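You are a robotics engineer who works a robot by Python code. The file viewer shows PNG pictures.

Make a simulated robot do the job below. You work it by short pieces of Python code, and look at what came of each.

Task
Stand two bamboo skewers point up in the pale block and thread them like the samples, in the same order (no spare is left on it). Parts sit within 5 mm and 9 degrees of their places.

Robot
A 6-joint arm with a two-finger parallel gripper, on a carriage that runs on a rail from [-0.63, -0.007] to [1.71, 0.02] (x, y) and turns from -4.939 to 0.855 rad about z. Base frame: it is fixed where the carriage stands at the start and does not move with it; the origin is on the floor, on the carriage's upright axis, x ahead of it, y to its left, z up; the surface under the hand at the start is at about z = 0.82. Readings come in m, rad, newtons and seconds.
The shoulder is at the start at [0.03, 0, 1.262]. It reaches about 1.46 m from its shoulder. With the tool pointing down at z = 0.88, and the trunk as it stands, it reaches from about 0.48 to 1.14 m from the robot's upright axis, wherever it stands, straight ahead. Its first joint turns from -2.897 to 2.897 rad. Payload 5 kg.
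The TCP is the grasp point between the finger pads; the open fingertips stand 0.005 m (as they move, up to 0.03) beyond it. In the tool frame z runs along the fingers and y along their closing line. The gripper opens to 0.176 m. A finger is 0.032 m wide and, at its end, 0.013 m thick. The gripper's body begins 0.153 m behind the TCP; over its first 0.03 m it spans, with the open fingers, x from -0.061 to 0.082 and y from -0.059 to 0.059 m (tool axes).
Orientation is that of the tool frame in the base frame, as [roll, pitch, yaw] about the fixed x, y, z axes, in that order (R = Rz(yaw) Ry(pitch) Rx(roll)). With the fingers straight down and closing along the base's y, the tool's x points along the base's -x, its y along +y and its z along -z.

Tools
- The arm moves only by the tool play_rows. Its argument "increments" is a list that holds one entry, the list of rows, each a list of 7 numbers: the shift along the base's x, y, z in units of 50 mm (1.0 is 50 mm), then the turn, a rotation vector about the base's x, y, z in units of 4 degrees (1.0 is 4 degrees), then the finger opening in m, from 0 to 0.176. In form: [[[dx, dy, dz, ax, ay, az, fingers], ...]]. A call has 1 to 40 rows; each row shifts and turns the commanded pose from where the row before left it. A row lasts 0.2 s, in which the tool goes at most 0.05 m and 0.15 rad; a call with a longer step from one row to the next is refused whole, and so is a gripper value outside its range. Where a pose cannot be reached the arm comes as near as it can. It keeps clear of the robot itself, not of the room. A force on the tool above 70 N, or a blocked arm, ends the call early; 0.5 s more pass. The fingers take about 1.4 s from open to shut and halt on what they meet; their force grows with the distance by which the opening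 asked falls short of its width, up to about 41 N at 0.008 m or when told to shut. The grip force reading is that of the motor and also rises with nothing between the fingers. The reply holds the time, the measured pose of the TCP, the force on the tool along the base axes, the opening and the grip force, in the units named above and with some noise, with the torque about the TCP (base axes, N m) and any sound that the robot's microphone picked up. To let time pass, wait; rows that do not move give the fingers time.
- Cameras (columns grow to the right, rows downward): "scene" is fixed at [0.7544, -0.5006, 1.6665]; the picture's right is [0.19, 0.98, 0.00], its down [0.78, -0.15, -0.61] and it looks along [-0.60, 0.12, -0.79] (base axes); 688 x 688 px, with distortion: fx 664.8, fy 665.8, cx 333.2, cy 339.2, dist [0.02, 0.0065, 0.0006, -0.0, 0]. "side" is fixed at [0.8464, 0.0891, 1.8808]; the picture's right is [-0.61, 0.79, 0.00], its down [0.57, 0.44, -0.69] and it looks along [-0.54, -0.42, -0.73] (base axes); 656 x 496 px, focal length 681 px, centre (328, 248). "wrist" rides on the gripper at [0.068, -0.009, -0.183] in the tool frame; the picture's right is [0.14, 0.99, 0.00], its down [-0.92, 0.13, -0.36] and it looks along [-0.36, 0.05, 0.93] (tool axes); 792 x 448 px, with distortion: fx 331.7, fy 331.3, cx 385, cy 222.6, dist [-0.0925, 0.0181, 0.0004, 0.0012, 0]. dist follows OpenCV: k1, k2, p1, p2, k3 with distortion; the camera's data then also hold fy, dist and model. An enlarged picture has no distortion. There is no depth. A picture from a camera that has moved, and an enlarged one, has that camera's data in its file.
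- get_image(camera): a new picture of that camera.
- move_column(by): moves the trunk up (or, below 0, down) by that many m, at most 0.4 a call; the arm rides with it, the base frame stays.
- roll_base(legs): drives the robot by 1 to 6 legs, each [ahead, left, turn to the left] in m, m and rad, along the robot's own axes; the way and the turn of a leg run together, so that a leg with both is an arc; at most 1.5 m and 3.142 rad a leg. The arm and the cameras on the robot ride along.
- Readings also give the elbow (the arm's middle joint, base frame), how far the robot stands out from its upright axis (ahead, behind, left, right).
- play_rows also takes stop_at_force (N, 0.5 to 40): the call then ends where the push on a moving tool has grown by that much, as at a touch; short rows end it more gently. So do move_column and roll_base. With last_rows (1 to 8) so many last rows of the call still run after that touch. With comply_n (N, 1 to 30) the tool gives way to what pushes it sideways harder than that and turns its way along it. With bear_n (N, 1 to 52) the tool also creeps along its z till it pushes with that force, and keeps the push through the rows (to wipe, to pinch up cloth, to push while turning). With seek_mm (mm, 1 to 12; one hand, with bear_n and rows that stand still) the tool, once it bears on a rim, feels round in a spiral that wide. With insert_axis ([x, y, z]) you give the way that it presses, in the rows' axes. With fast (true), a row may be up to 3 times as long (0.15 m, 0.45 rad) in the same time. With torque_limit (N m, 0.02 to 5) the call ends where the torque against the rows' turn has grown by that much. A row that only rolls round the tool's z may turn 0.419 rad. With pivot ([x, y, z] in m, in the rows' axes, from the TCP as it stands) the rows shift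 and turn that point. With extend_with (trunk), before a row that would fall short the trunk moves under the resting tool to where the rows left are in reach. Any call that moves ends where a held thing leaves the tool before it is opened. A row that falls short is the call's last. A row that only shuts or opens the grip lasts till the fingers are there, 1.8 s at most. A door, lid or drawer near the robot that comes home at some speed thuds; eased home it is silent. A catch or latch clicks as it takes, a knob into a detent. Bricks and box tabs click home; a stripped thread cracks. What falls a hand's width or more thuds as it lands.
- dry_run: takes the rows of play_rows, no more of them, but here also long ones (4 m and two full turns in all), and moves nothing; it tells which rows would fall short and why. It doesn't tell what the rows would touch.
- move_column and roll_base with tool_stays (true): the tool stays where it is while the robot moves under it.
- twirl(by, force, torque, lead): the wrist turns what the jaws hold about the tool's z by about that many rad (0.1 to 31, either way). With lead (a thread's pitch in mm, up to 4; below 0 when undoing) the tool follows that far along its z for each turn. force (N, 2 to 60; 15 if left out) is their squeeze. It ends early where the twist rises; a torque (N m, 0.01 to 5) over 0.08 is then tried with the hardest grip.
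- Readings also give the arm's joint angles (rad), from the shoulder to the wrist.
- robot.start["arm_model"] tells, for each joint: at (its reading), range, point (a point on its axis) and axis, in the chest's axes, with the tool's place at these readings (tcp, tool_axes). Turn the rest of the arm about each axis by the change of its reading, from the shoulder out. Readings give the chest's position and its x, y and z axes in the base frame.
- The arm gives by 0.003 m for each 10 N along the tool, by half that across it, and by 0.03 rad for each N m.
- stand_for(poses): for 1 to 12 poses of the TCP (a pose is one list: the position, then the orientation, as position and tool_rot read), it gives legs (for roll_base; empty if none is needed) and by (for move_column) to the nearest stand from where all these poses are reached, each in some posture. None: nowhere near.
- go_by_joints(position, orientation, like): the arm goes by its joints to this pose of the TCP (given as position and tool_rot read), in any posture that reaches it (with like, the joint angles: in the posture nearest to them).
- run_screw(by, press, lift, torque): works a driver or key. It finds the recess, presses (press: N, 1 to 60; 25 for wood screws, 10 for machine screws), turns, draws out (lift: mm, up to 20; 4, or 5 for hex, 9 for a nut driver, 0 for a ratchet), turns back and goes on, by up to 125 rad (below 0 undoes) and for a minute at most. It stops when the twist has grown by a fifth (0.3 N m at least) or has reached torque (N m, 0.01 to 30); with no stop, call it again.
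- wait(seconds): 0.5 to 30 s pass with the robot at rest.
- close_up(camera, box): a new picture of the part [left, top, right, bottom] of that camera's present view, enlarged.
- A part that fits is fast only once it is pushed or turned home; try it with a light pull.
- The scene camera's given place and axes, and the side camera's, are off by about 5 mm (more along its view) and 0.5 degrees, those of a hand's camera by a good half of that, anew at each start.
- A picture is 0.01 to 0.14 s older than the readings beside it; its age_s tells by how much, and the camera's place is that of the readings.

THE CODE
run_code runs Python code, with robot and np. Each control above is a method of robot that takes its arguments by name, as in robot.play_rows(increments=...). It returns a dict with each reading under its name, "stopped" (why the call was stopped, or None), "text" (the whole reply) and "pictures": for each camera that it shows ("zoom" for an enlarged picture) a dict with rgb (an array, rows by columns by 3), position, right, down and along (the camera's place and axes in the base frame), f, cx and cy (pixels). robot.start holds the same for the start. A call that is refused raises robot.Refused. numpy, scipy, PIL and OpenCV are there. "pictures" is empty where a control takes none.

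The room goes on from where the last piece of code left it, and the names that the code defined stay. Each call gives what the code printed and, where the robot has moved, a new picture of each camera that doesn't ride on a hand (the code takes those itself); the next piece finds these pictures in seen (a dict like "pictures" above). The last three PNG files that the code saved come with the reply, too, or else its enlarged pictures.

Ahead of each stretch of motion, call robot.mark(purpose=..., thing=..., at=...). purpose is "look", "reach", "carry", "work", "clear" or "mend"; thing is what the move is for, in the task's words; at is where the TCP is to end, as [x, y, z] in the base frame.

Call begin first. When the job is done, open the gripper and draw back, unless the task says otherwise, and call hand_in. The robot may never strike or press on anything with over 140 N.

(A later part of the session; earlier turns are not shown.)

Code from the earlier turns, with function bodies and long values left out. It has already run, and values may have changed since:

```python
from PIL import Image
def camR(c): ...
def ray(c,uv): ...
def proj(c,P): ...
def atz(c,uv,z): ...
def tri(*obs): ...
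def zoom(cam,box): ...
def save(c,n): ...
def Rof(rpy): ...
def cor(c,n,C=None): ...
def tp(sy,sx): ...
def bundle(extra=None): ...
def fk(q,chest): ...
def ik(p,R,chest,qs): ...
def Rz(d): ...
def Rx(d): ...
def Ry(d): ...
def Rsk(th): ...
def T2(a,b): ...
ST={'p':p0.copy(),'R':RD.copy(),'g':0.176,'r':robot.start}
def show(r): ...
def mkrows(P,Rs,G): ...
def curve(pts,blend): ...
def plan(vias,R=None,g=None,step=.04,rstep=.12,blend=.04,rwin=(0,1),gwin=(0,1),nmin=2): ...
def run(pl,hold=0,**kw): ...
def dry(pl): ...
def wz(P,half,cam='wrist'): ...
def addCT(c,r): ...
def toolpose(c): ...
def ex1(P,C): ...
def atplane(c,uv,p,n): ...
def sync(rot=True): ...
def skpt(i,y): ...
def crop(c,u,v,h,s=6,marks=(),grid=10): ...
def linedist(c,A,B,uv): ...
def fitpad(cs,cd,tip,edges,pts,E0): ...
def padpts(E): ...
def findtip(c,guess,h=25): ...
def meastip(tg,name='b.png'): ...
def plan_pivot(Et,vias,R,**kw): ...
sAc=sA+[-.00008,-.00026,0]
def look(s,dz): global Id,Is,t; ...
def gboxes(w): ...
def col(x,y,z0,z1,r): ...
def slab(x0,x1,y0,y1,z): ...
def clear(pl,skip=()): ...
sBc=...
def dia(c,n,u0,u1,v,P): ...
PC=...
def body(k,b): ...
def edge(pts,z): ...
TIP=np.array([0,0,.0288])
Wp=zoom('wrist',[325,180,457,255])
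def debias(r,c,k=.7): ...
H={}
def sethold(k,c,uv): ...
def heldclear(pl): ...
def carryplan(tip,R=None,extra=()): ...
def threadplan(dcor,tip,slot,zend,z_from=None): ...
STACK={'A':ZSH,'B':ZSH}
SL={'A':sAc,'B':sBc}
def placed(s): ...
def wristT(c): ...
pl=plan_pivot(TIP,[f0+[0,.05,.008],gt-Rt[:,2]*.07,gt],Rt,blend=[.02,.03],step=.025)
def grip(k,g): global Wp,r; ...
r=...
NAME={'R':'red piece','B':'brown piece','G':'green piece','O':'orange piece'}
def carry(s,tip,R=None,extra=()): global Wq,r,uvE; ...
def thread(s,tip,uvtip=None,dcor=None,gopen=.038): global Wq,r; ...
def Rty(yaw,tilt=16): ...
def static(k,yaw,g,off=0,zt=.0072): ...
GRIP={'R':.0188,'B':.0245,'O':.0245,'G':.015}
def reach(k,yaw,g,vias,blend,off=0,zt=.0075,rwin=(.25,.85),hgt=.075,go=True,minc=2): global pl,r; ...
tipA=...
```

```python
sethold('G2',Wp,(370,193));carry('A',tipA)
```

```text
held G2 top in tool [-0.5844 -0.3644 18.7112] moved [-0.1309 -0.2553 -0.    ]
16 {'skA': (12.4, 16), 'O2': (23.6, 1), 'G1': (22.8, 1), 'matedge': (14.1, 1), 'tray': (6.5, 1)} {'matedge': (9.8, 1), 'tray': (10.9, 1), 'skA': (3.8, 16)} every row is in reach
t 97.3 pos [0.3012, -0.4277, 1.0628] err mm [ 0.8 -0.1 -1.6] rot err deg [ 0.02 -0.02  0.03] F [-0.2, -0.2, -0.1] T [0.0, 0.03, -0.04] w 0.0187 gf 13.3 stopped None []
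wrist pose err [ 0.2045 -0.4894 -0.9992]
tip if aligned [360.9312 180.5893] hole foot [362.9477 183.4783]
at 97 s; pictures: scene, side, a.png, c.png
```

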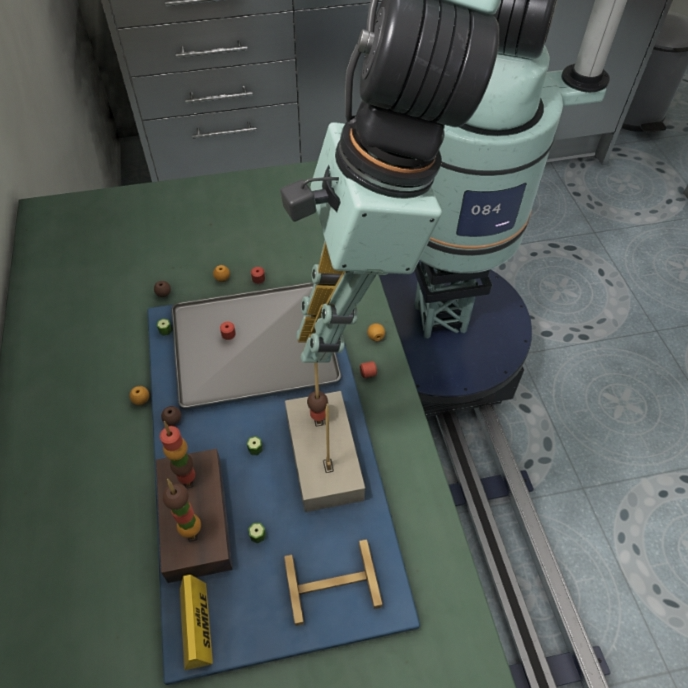

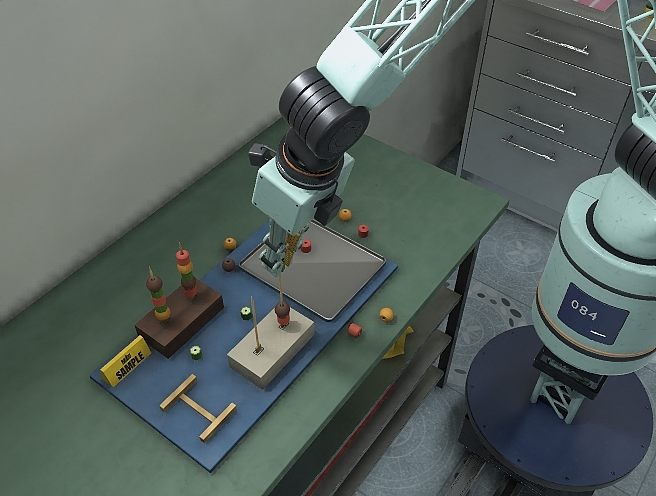

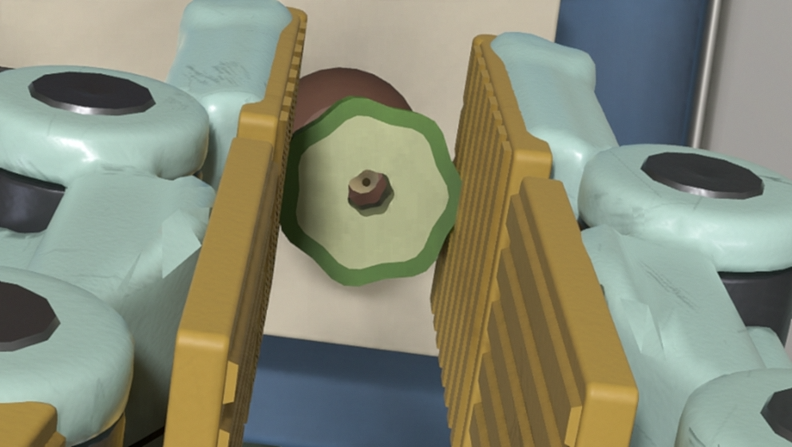

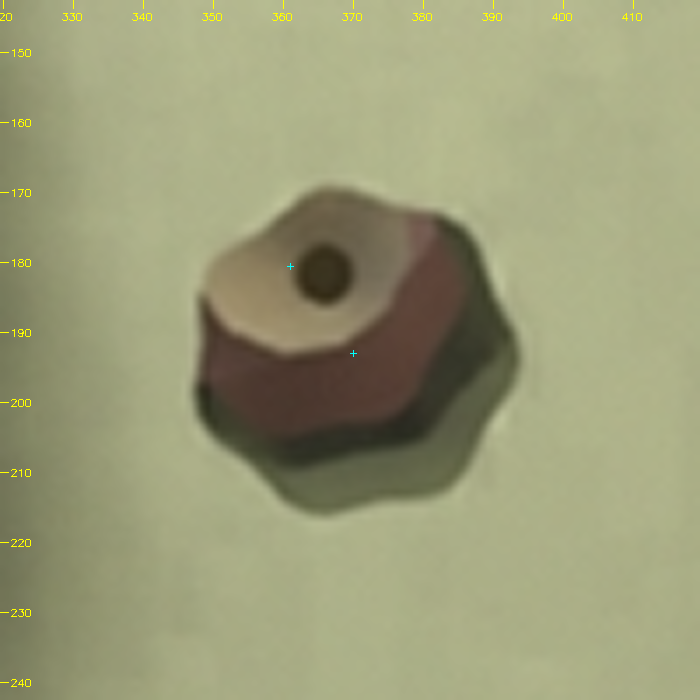

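```python
ST['p'][2]-=.0008
thread('A',tipA,(365.7,181.5),gopen=.036)
```

```text
dcor [-0.5787  0.028   0.    ]
t 102.3 pos [0.3003, -0.4282, 0.9688] err mm [ 0.5 -0.7  1.7] rot err deg [ 0.02 -0.02  0.03] F [0.3, 0.0, -0.1] T [0.01, 0.01, 0.01] w 0.0187 gf 13.4 stopped None []
t 103.0 pos [0.3002, -0.4281, 0.969] err mm [ 0.2 -0.6  1.9] rot err deg [ 0.02 -0.02  0.03] F [0.2, -0.3, -0.1] T [0.02, 0.0, 0.02] w 0.0363 gf 0.1 stopped None []
at 103 s; pictures: scene, side, a.png, b.png
```

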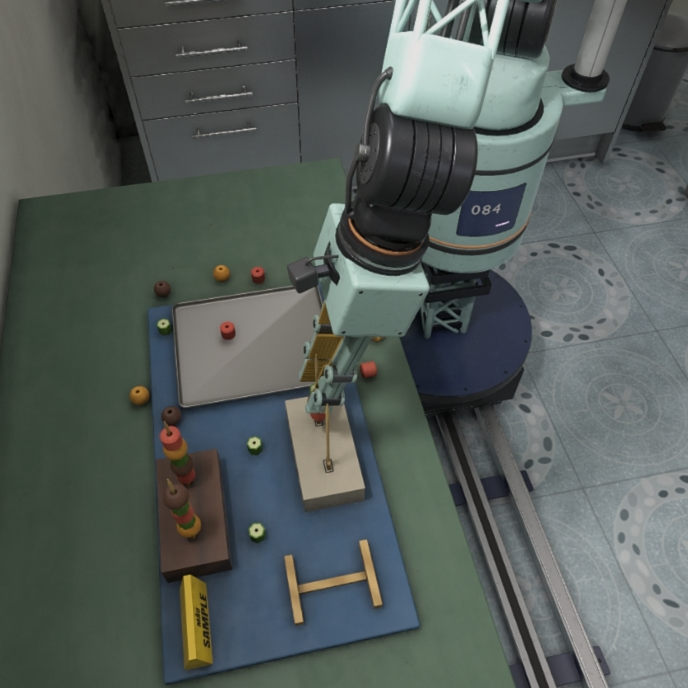

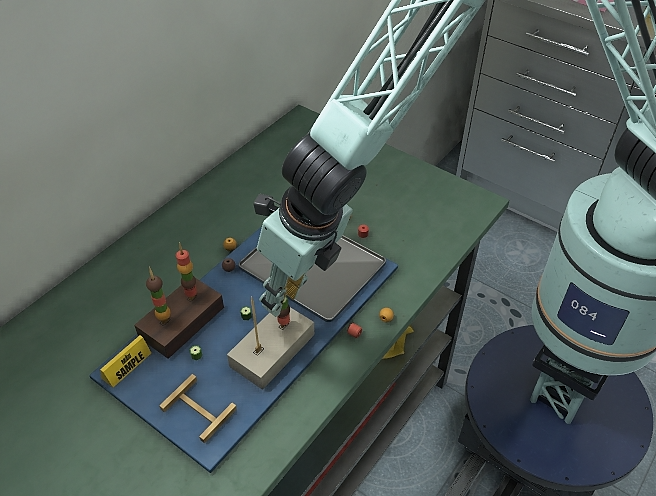

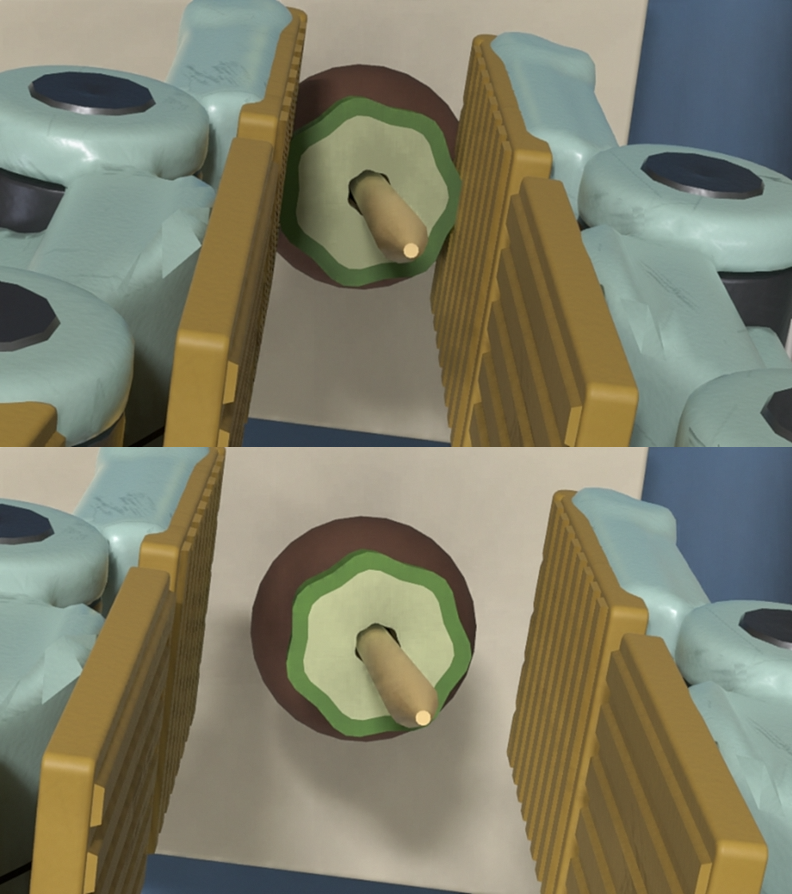

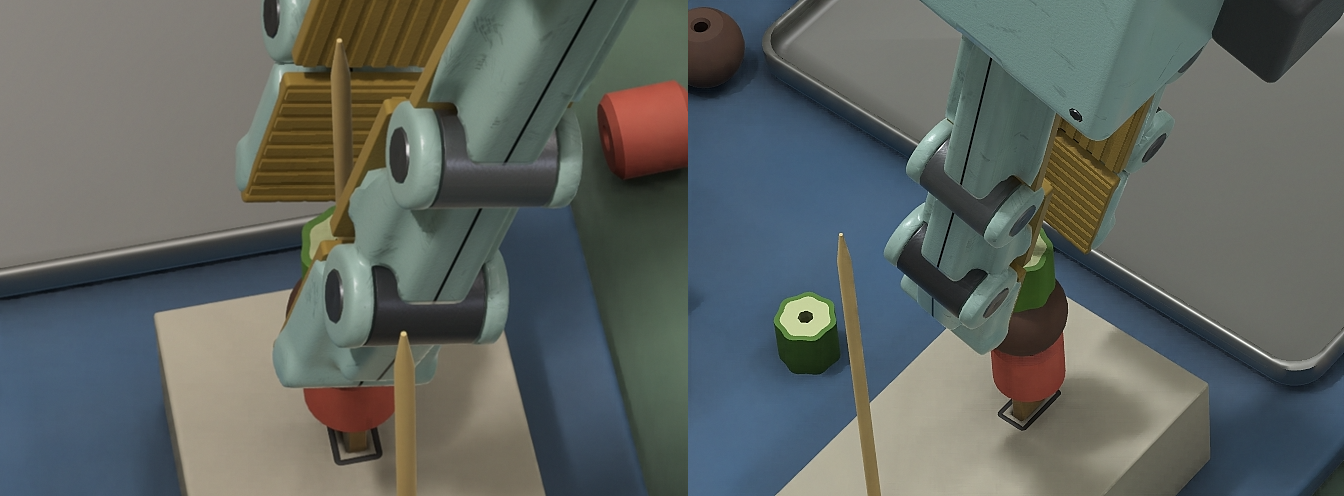

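```python
ST['p'][2]+=.001
if reach('O2',90,.038,[[0,-.09,.012]],[.025],off=-.0045,zt=.007):
    tipA,e=meastip(sAc+[0,0,.152]);print((tipA-sAc)*1e3,e)
```

```text
14 {'sampleA': (37.8, 6), 'skA': (14.4, 3), 'B2': (9.5, 14), 'O2': (5.0, 14), 'skB': (22.2, 3), 'matedge': (3.5, 14), 'tray': (34.0, 14), 'onAR3': (31.0, 1), 'onAB3': (11.9, 2), 'onAG2': (7.7, 2)} every row is in reach
t 106.2 pos [0.187, -0.6776, 0.8525] err mm [ 0.9 -0.8  0. ] rot err deg [0.13 0.14 0.09] F [0.0, 0.4, 0.0] T [0.05, 0.01, 0.01] w 0.0391 gf 0.1 stopped None []
t 106.7 pos [0.1871, -0.6774, 0.8527] err mm [ 1.  -0.6  0.2] rot err deg [0.13 0.14 0.09] F [0.7, 0.2, 0.6] T [-0.01, 0.0, -0.05] w 0.0279 gf 11.0 stopped None []
wrist pose err [ 1.7332 -0.6953  1.5394]
expected [381.8538 212.8795]
[  0.2492   0.5847 152.3268] [0.08, 0.08]
at 107 s; pictures: scene, side, a.png, c.png, b.png
```

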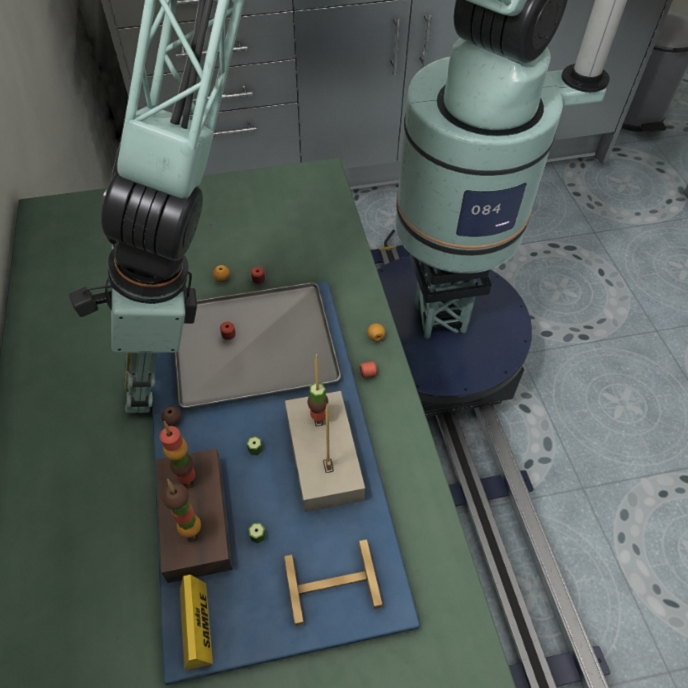

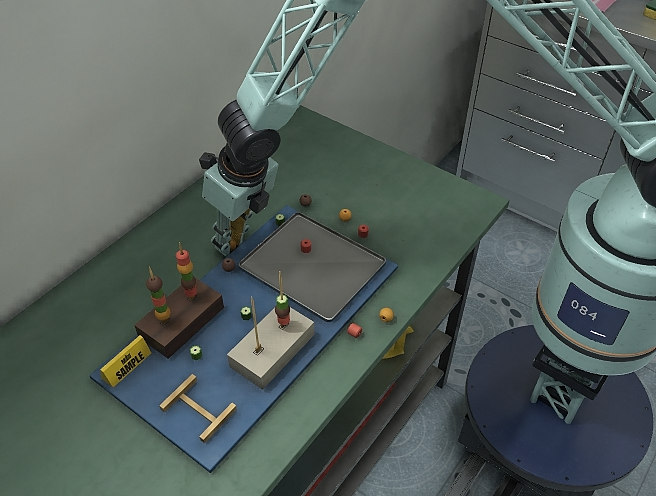

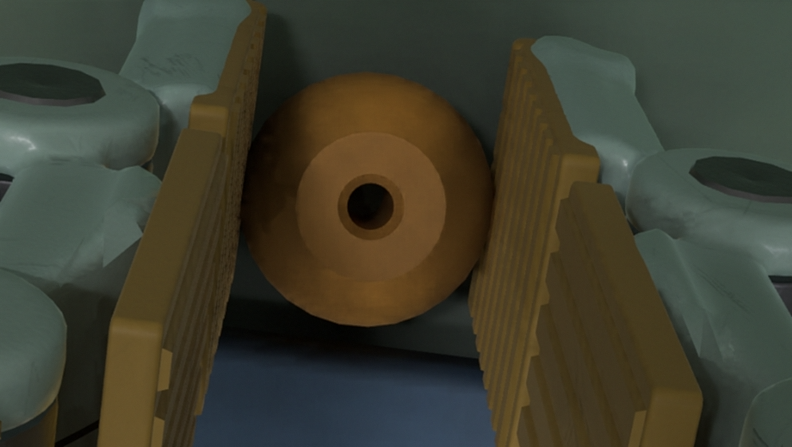

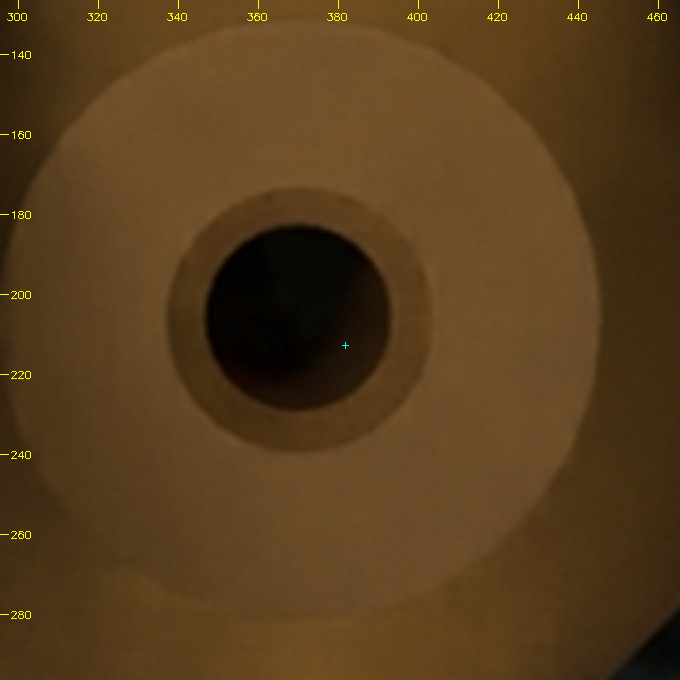

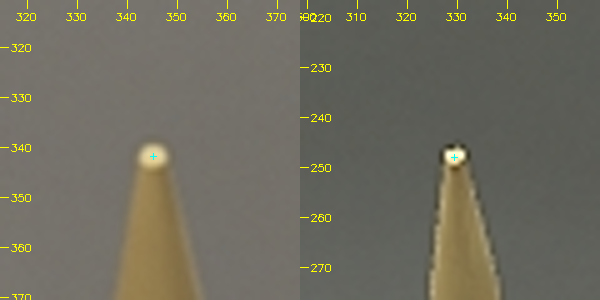

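```python
sethold('O2',Wp,(370.5,206.3));carry('A',tipA)
```

```text
held O2 top in tool [ 0.1447 -0.4546 12.5316] moved [ 1.2695 -0.5133  0.    ]
17 {'skA': (14.6, 17), 'B2': (12.4, 1), 'matedge': (4.5, 1), 'tray': (35.0, 1)} {'matedge': (4.3, 2), 'skA': (3.9, 17)} every row is in reach
t 110.6 pos [0.3015, -0.4284, 1.064] err mm [ 1.  -0.5  0.4] rot err deg [ 0.01  0.27 -0.04] F [0.3, -0.2, 0.7] T [0.02, 0.01, 0.01] w 0.0279 gf 10.4 stopped None []
wrist pose err [-0.9307 -1.5362 -0.1215]
tip if aligned [358.1259 189.6286] hole foot [360.2212 192.7873]
at 111 s; pictures: scene, side, a.png, c.png
```

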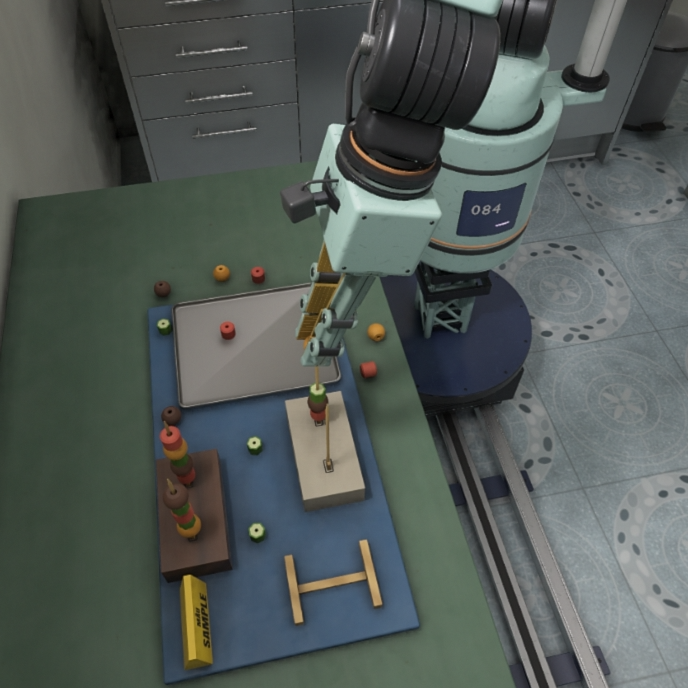

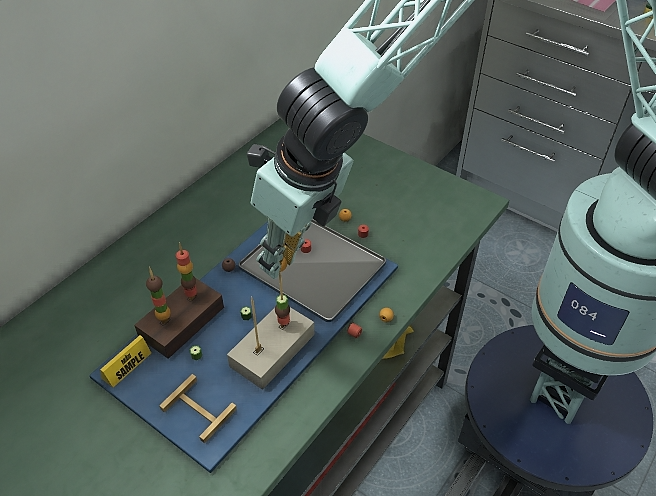

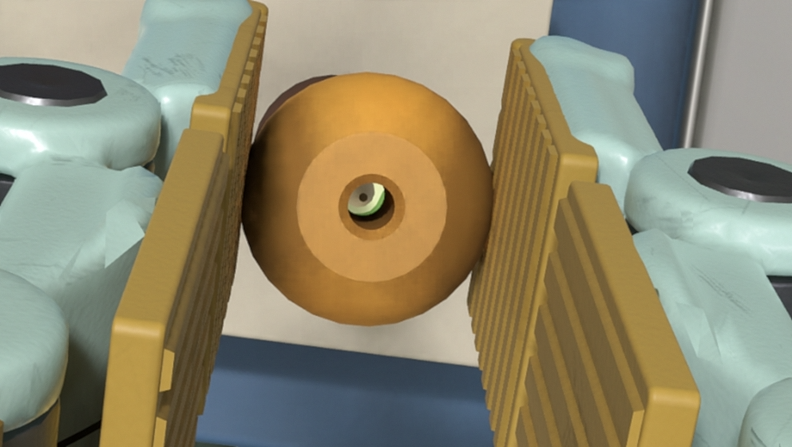

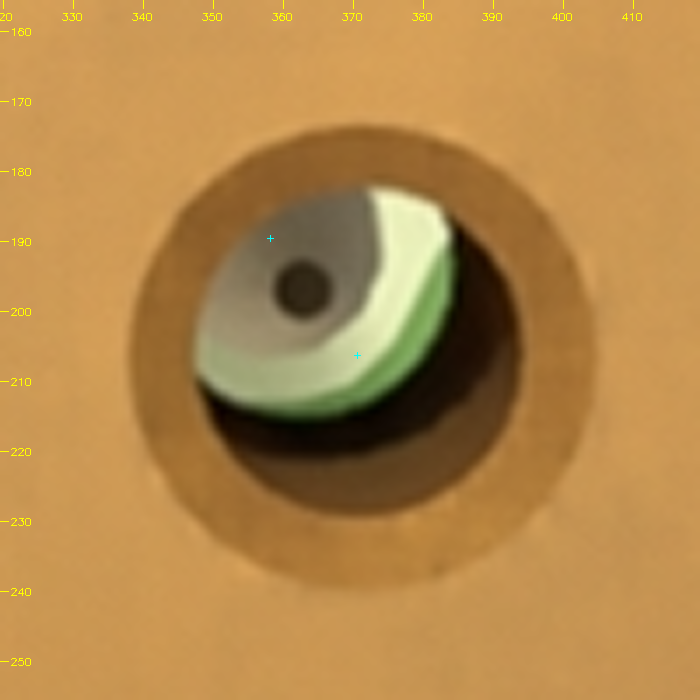

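```python
thread('A',tipA,(362,196.5))
import shutil
if not r['stopped']:
    prev=np.array(Image.open('a.png'))
    if reach('R1',90,.038,[[0,-.08,.015]],[.025],zt=.0085,off=.002):
        tipA,e=meastip(sAc+[0,0,.152]);print((tipA-sAc)*1e3,e)
        save(np.vstack([prev,Wp['rgb']]),'a.png')
```

```text
dcor [-0.5729  0.7444  0.    ]
t 114.8 pos [0.2994, -0.427, 0.9845] err mm [-0.4  0.4  0.4] rot err deg [ 0.06  0.21 -0.02] F [-0.1, -0.1, -0.3] T [0.0, 0.01, -0.03] w 0.0279 gf 10.4 stopped None []
t 115.4 pos [0.2995, -0.4271, 0.984] err mm [-0.5  0.9 -0.1] rot err deg [0.06 0.21 0.04] F [0.3, 0.4, -0.7] T [-0.01, -0.02, 0.02] w 0.0375 gf 0.1 stopped None []
13 {'skA': (15.6, 3), 'R1': (7.5, 12), 'skB': (22.1, 1), 'tray': (36.1, 13), 'onAB3': (25.9, 1), 'onAG2': (10.8, 2), 'onAO2': (4.2, 2)} every row is in reach
t 118.6 pos [0.1019, -0.5287, 0.8701] err mm [-1.1  1.4 -0.1] rot err deg [ 0.13 -0.03  0.03] F [-0.4, 0.9, -0.2] T [-0.02, 0.0, -0.03] w 0.0375 gf 0.0 stopped None []
t 119.8 pos [0.1025, -0.5275, 0.8704] err mm [-0.5  2.6  0.2] rot err deg [ 0.13 -0.14  0.06] F [-0.3, 0.1, 0.7] T [-0.05, 0.01, 0.0] w 0.0224 gf 11.6 stopped None []
wrist pose err [ 0.1549  0.87   -0.279 ]
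expected [381.891  136.8378]
[  0.1769  -2.244  152.2713] [0.07, 0.07]
at 120 s; pictures: scene, side, c.png, b.png, a.png
```

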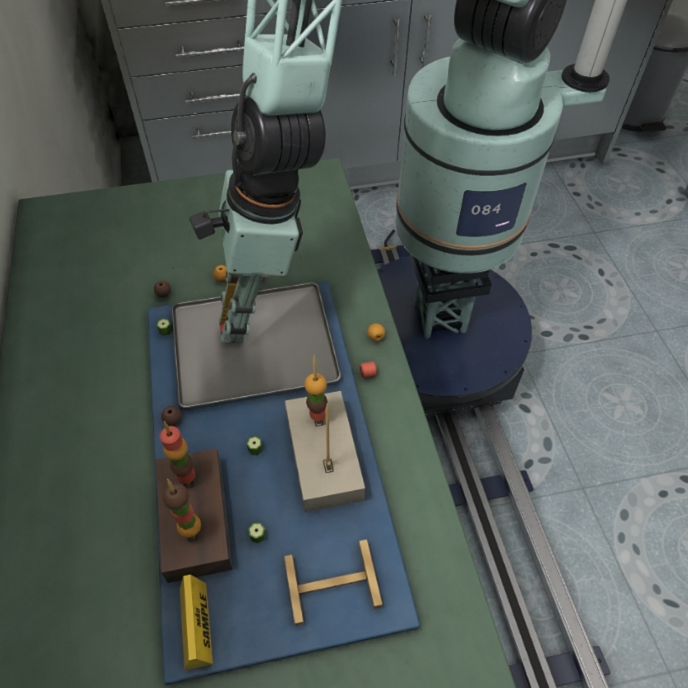

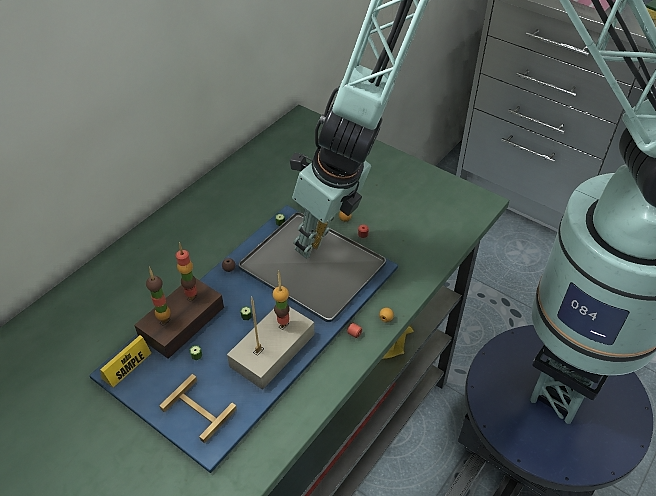

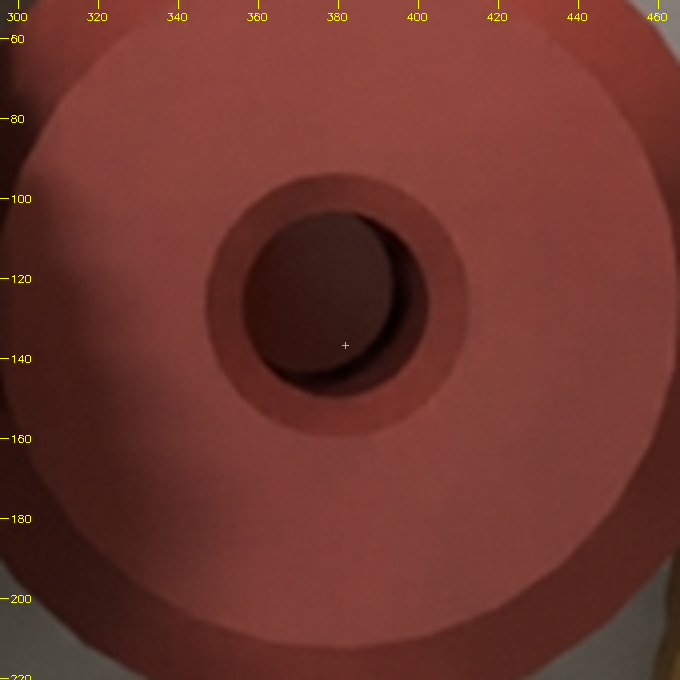

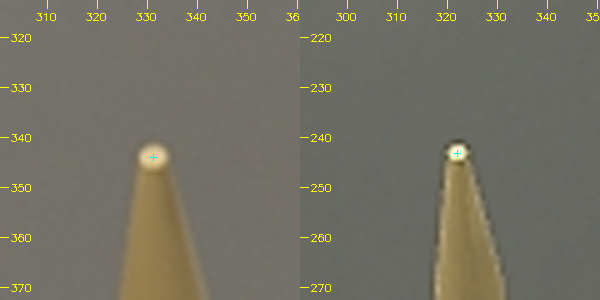

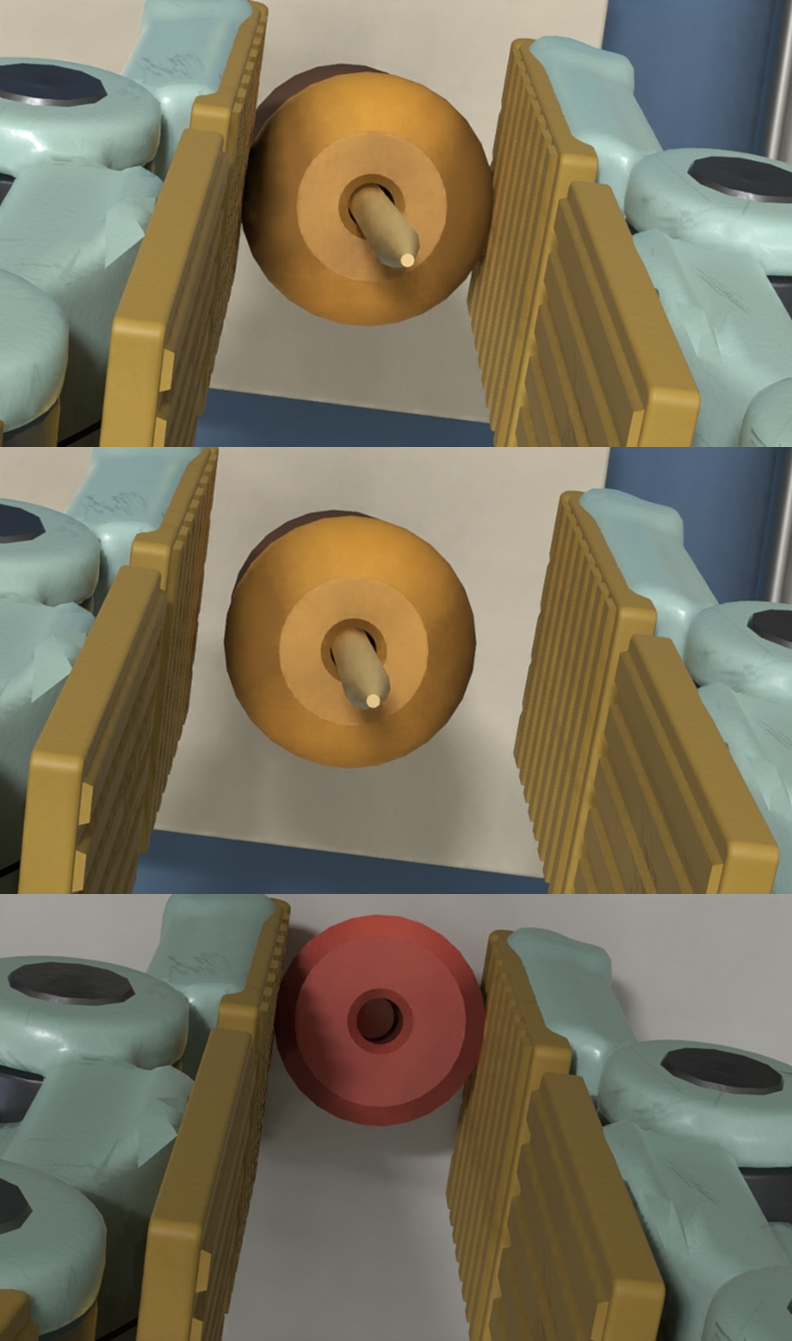

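```python
tipA,e=meastip(sAc+[0,0,.152]);print((tipA-sAc)*1e3,e)
sethold('R1',Wp,(379.8,126.7));carry('A',tipA)
```

```text
[  0.1747  -2.2452 152.267 ] [0.07, 0.07]
held R1 top in tool [ 7.6466 -0.4084 16.9169] moved [ 0.3686 -1.0184  0.    ]
15 {'skA': (14.7, 15)} {'skA': (3.8, 15)} every row is in reach
t 123.3 pos [0.3005, -0.4225, 1.0638] err mm [ 0.1 -0.2 -0.7] rot err deg [ 0.07 -0.03  0.04] F [-0.1, -0.8, 0.2] T [-0.01, 0.02, -0.02] w 0.0224 gf 12.3 stopped None []
wrist pose err [ 0.4756 -0.074  -2.0334]
tip if aligned [368.7621 120.0699] hole foot [370.94  121.363]
at 123 s; pictures: scene, side, b.png, a.png, c.png
```

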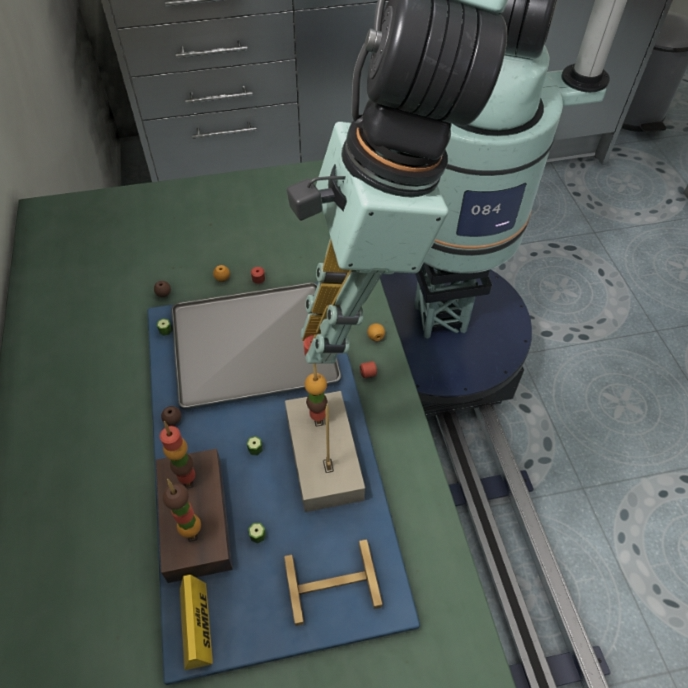

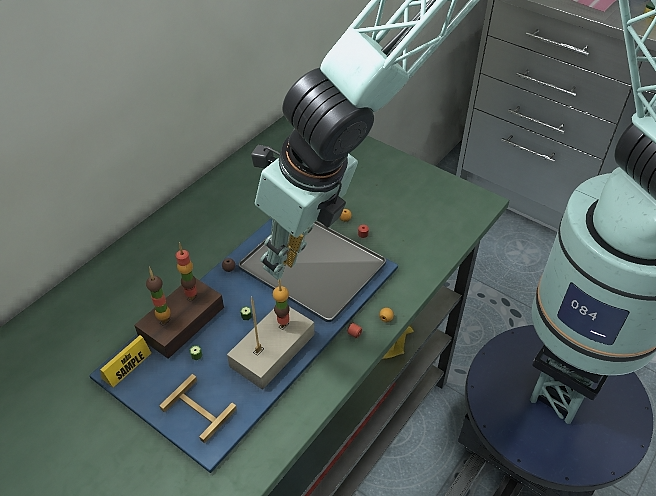

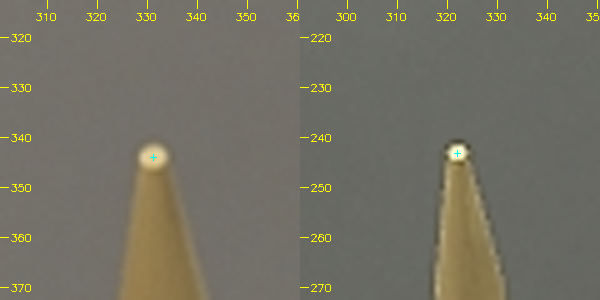

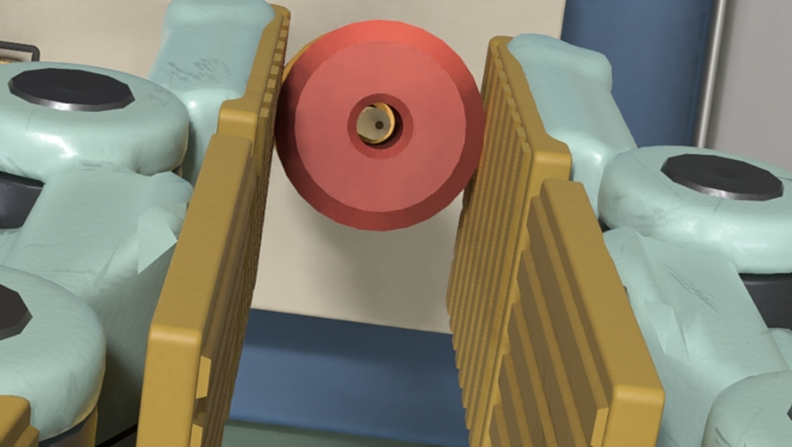

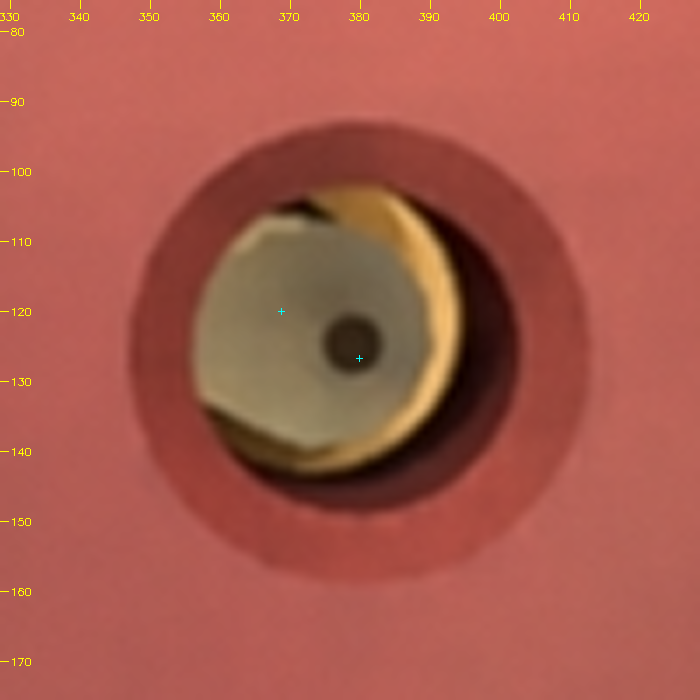

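```python
thread('A',tipA,(378.3,125.2))
if not r['stopped']:
    prev=np.array(Image.open('a.png'))
    if reach('O1',55,.038,[[0,.004,.085]],[.03],zt=.0068,rwin=(.2,.8),hgt=.09):
        tipB,e=meastip(sBc+[0,0,.152]);print((tipB-sBc)*1e3,e)
        save(np.vstack([prev,Wp['rgb']]),'a.png')
```

```text
dcor [-1.2103  0.4425  0.    ]
t 126.6 pos [0.2991, -0.4208, 1.008] err mm [ 0.   0.3 -0.3] rot err deg [ 0.01 -0.03  0.04] F [0.3, 0.1, -0.4] T [-0.02, 0.02, 0.0] w 0.0224 gf 12.5 stopped None []
t 127.3 pos [0.299, -0.4207, 1.0084] err mm [-0.6 -0.1  0.1] rot err deg [ 0.07 -0.03  0.04] F [0.8, -0.8, -0.5] T [-0.03, 0.0, -0.02] w 0.0378 gf 0.1 stopped None []
19 {'skA': (15.5, 1), 'R2': (20.6, 19), 'O1': (5.0, 19), 'skB': (22.4, 1), 'matedge': (12.4, 19), 'tray': (9.5, 19), 'onAG2': (34.6, 1), 'onAO2': (15.5, 1), 'onAR1': (6.5, 1)} every row is in reach
t 131.5 pos [-0.0296, -0.5331, 0.8526] err mm [ 0.7 -0.1  0.3] rot err deg [ 0.06  0.27 -0.06] F [-0.9, -0.7, 1.8] T [-0.07, -0.06, -0.02] w 0.0378 gf 0.1 stopped None []
t 132.8 pos [-0.0295, -0.5328, 0.8522] err mm [ 0.8  0.2 -0.1] rot err deg [ 0.05  0.14 -0.26] F [0.3, 0.5, -0.5] T [-0.02, -0.03, -0.01] w 0.0263 gf 10.8 stopped None []
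wrist pose err [ 0.9068 -0.4474  0.0687]
expected [384.7258 165.8936]
[ -0.2697  -0.2894 152.3421] [0.11, 0.11]
at 133 s; pictures: scene, side, c.png, b.png, a.png
```

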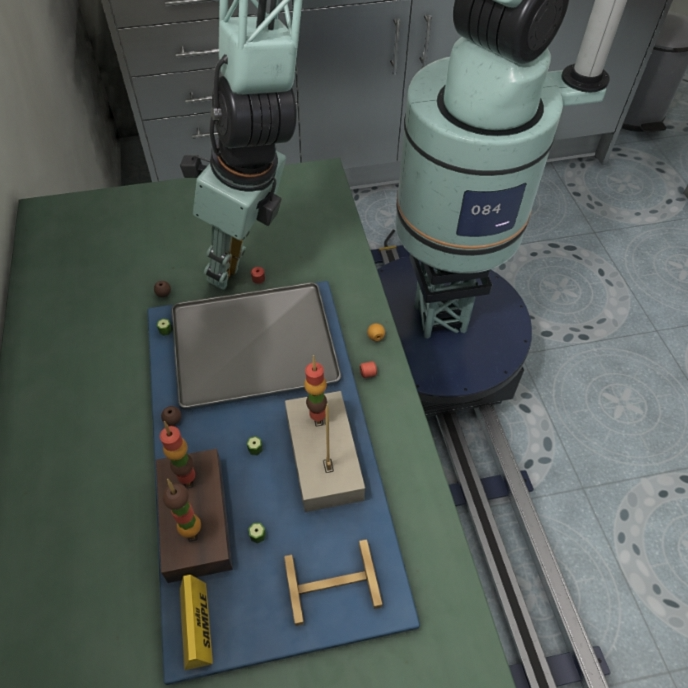

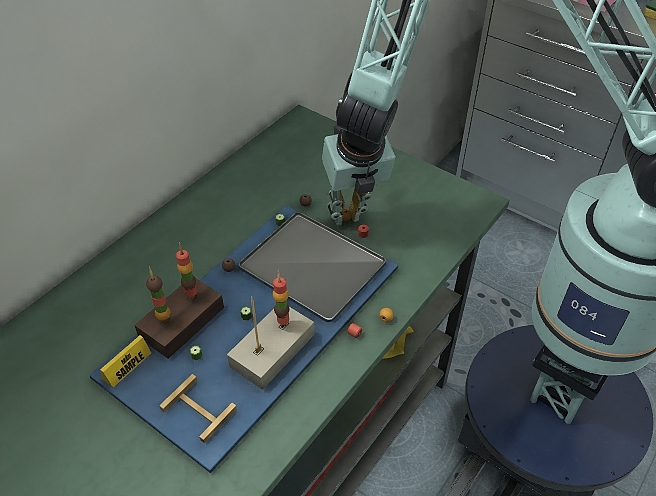

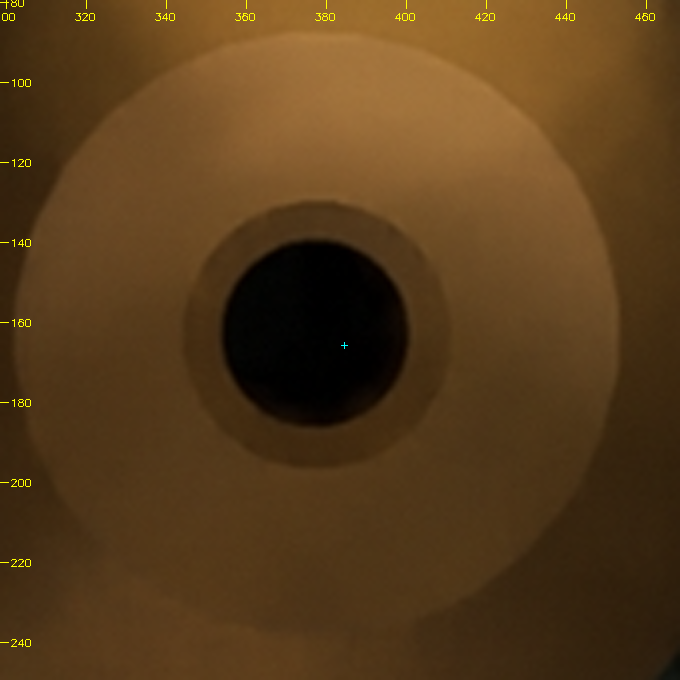

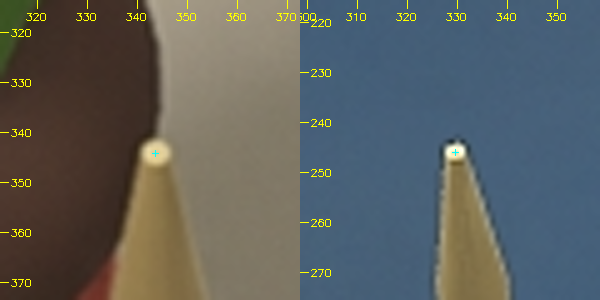

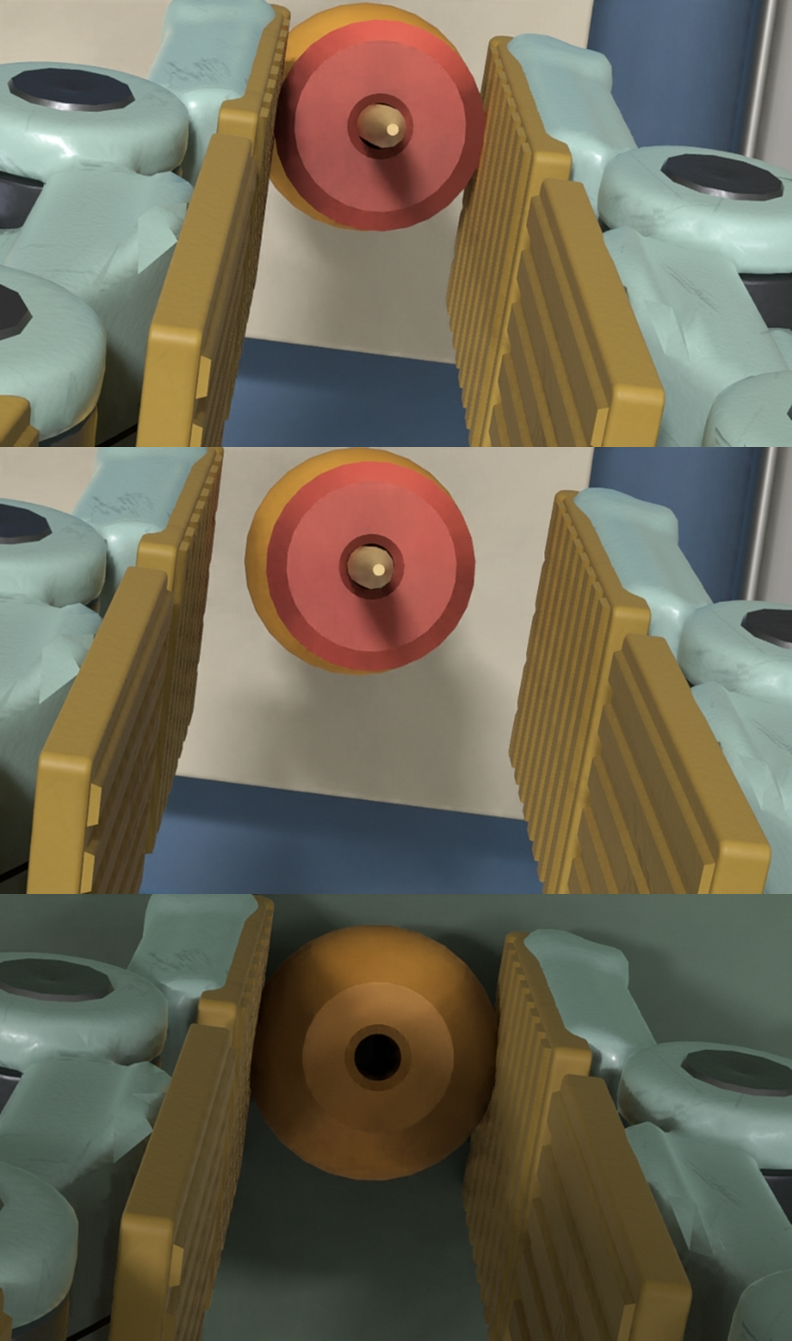

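```python
sethold('O1',Wp,(378,163))
def endclear(s,R,g):
    sv=dict(ST);ST.update(p=np.r_[SL[s][:2],1.03]-R@H['bot'],R=R,g=g);P=[np.r_[SL[s][:2],z]-R@H['bot'] for z in np.linspace(1.02,STACK[s],6)]
    c=clear((P,[R]*6,[g]*6));ST.update(sv);return c
for dy in(0,-15,-30): print(dy,endclear('B',Rz(dy)@ST['R'],.042))
carry('B',tipB,extra=[np.array([.23,-.47,1.066])])
```

```text
held O1 top in tool [ 4.926  -0.2977 13.1539] moved [ 0.4846 -0.5837 -0.    ]
0 {'block': (16.2, 6), 'skA': (26.1, 6), 'skB': (18.2, 2), 'onAR3': (21.9, 6), 'onAB3': (14.6, 6), 'onAG2': (19.2, 5), 'onAO2': (14.7, 5), 'onAR1': (17.3, 4)}
-15 {'block': (16.2, 6), 'skA': (37.0, 6), 'skB': (18.2, 2), 'onAR3': (28.0, 6), 'onAB3': (25.7, 6), 'onAG2': (30.0, 5), 'onAO2': (25.4, 4), 'onAR1': (28.0, 3)}
-30 {'block': (16.2, 6), 'skB': (18.2, 2), 'onAR3': (36.6, 6), 'onAB3': (34.2, 6), 'onAG2': (38.6, 5), 'onAO2': (34.0, 4), 'onAR1': (36.6, 3)}
20 {'R2': (20.9, 1), 'skB': (14.7, 20), 'matedge': (15.6, 1), 'tray': (14.9, 1)} {'skB': (3.8, 20)} every row is in reach
t 137.3 pos [0.3739, -0.4249, 1.0631] err mm [-1.1 -0.4  0.3] rot err deg [ 0.06  0.07 -0.15] F [0.5, 0.3, -0.1] T [-0.03, -0.01, 0.0] w 0.0263 gf 5.0 stopped None []
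wrist pose err [-1.2631 -0.946  -0.0262]
tip if aligned [365.8099 152.0709] hole foot [368.0769 154.1339]
at 137 s; pictures: scene, side, a.png, c.png
```

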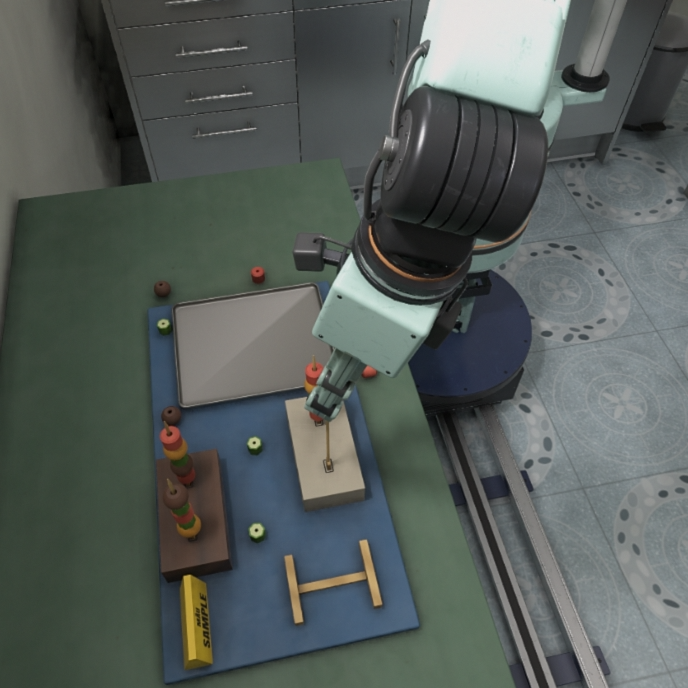

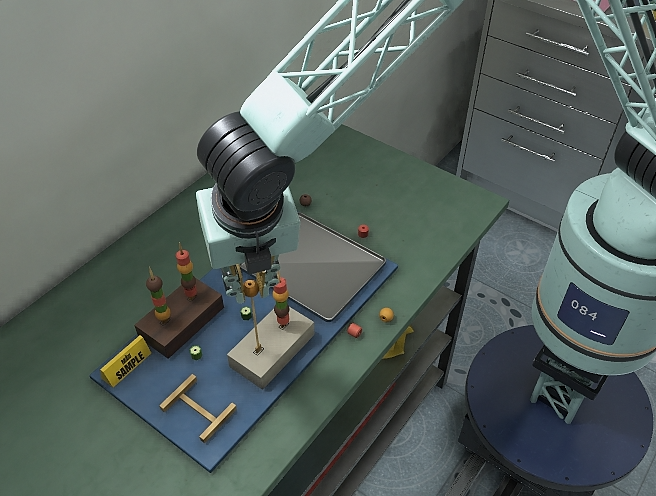

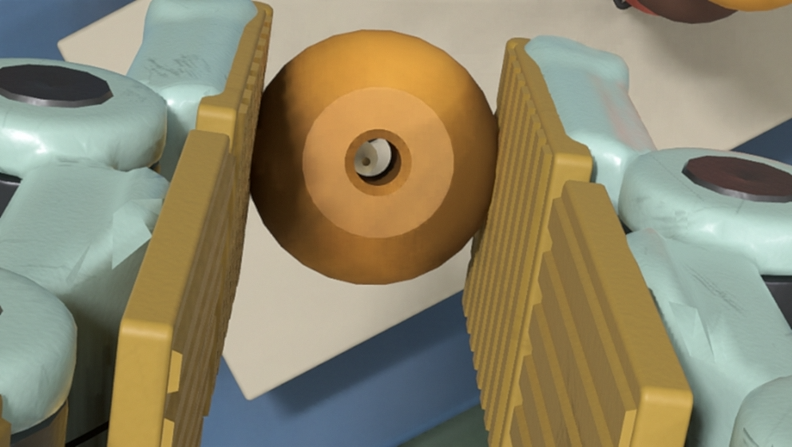

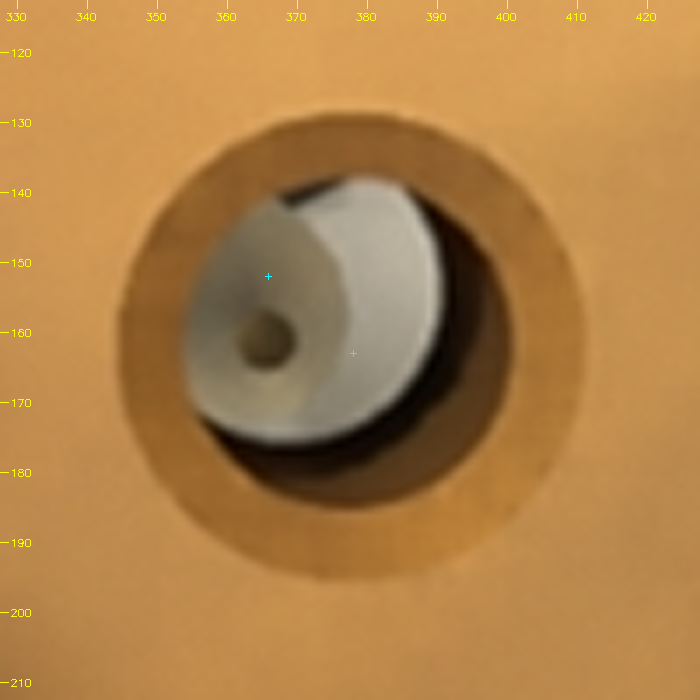

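```python
GRIP['B']=GRIP['O']=.024
thread('B',tipB,(365.7,161.5),gopen=.039)
if not r['stopped']:
    reach('G4',72,.031,[[.036,.051,.012],[.105,.01,.025]],[.02,.04],off=.001,rwin=(.3,.8),hgt=.085,go=False)
    for i in range(3,len(pl[0]),2):
        sv=dict(ST);ST.update(p=pl[0][i],R=pl[1][i]);print(i,pl[0][i]+pl[1][i]@TIP,clear(([pl[0][i]],[pl[1][i]],[pl[2][i]])));ST.update(sv)
```

```text
dcor [0.5163 0.9872 0.    ]
t 144.3 pos [0.3749, -0.4237, 0.9205] err mm [-0.9 -0.4  0.3] rot err deg [ 0.09  0.12 -0.16] F [0.2, -0.5, -0.5] T [0.04, 0.0, 0.01] w 0.0263 gf 5.3 stopped None []
t 145.0 pos [0.3744, -0.4234, 0.9206] err mm [-1.1  0.4  0.4] rot err deg [ 0.06  0.07 -0.15] F [-0.1, -0.3, -0.2] T [0.02, 0.01, -0.01] w 0.0389 gf 0.0 stopped None []
12 {'sampleB': (36.2, 12), 'block': (18.1, 1), 'sblock': (10.8, 12), 'skA': (28.8, 1), 'sign': (38.2, 11), 'G4': (6.0, 11), 'skB': (16.7, 1), 'onAR3': (24.6, 1), 'onAB3': (17.6, 1), 'onAG2': (23.3, 1), 'onAO2': (26.1, 1), 'onAR1': (32.2, 1), 'onBO1': (5.1, 1)} every row is in reach
NOT RUN
3 [ 0.4329 -0.3947  0.9094] {'onBO1': (38.6, 1)}
5 [ 0.4637 -0.4494  0.9186] {}
7 [ 0.4381 -0.5138  0.9163] {'skB': (37.3, 1)}
9 [ 0.4301 -0.5336  0.8603] {'block': (24.5, 1), 'sblock': (13.5, 1), 'sign': (38.3, 1), 'G4': (13.2, 1), 'skB': (23.2, 1)}
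11 [ 0.4301 -0.5336  0.837 ] {'sampleB': (36.2, 1), 'block': (18.4, 1), 'sblock': (11.5, 1), 'G4': (6.0, 1), 'skB': (22.8, 1)}
at 145 s; pictures: scene, side, a.png, b.png
```

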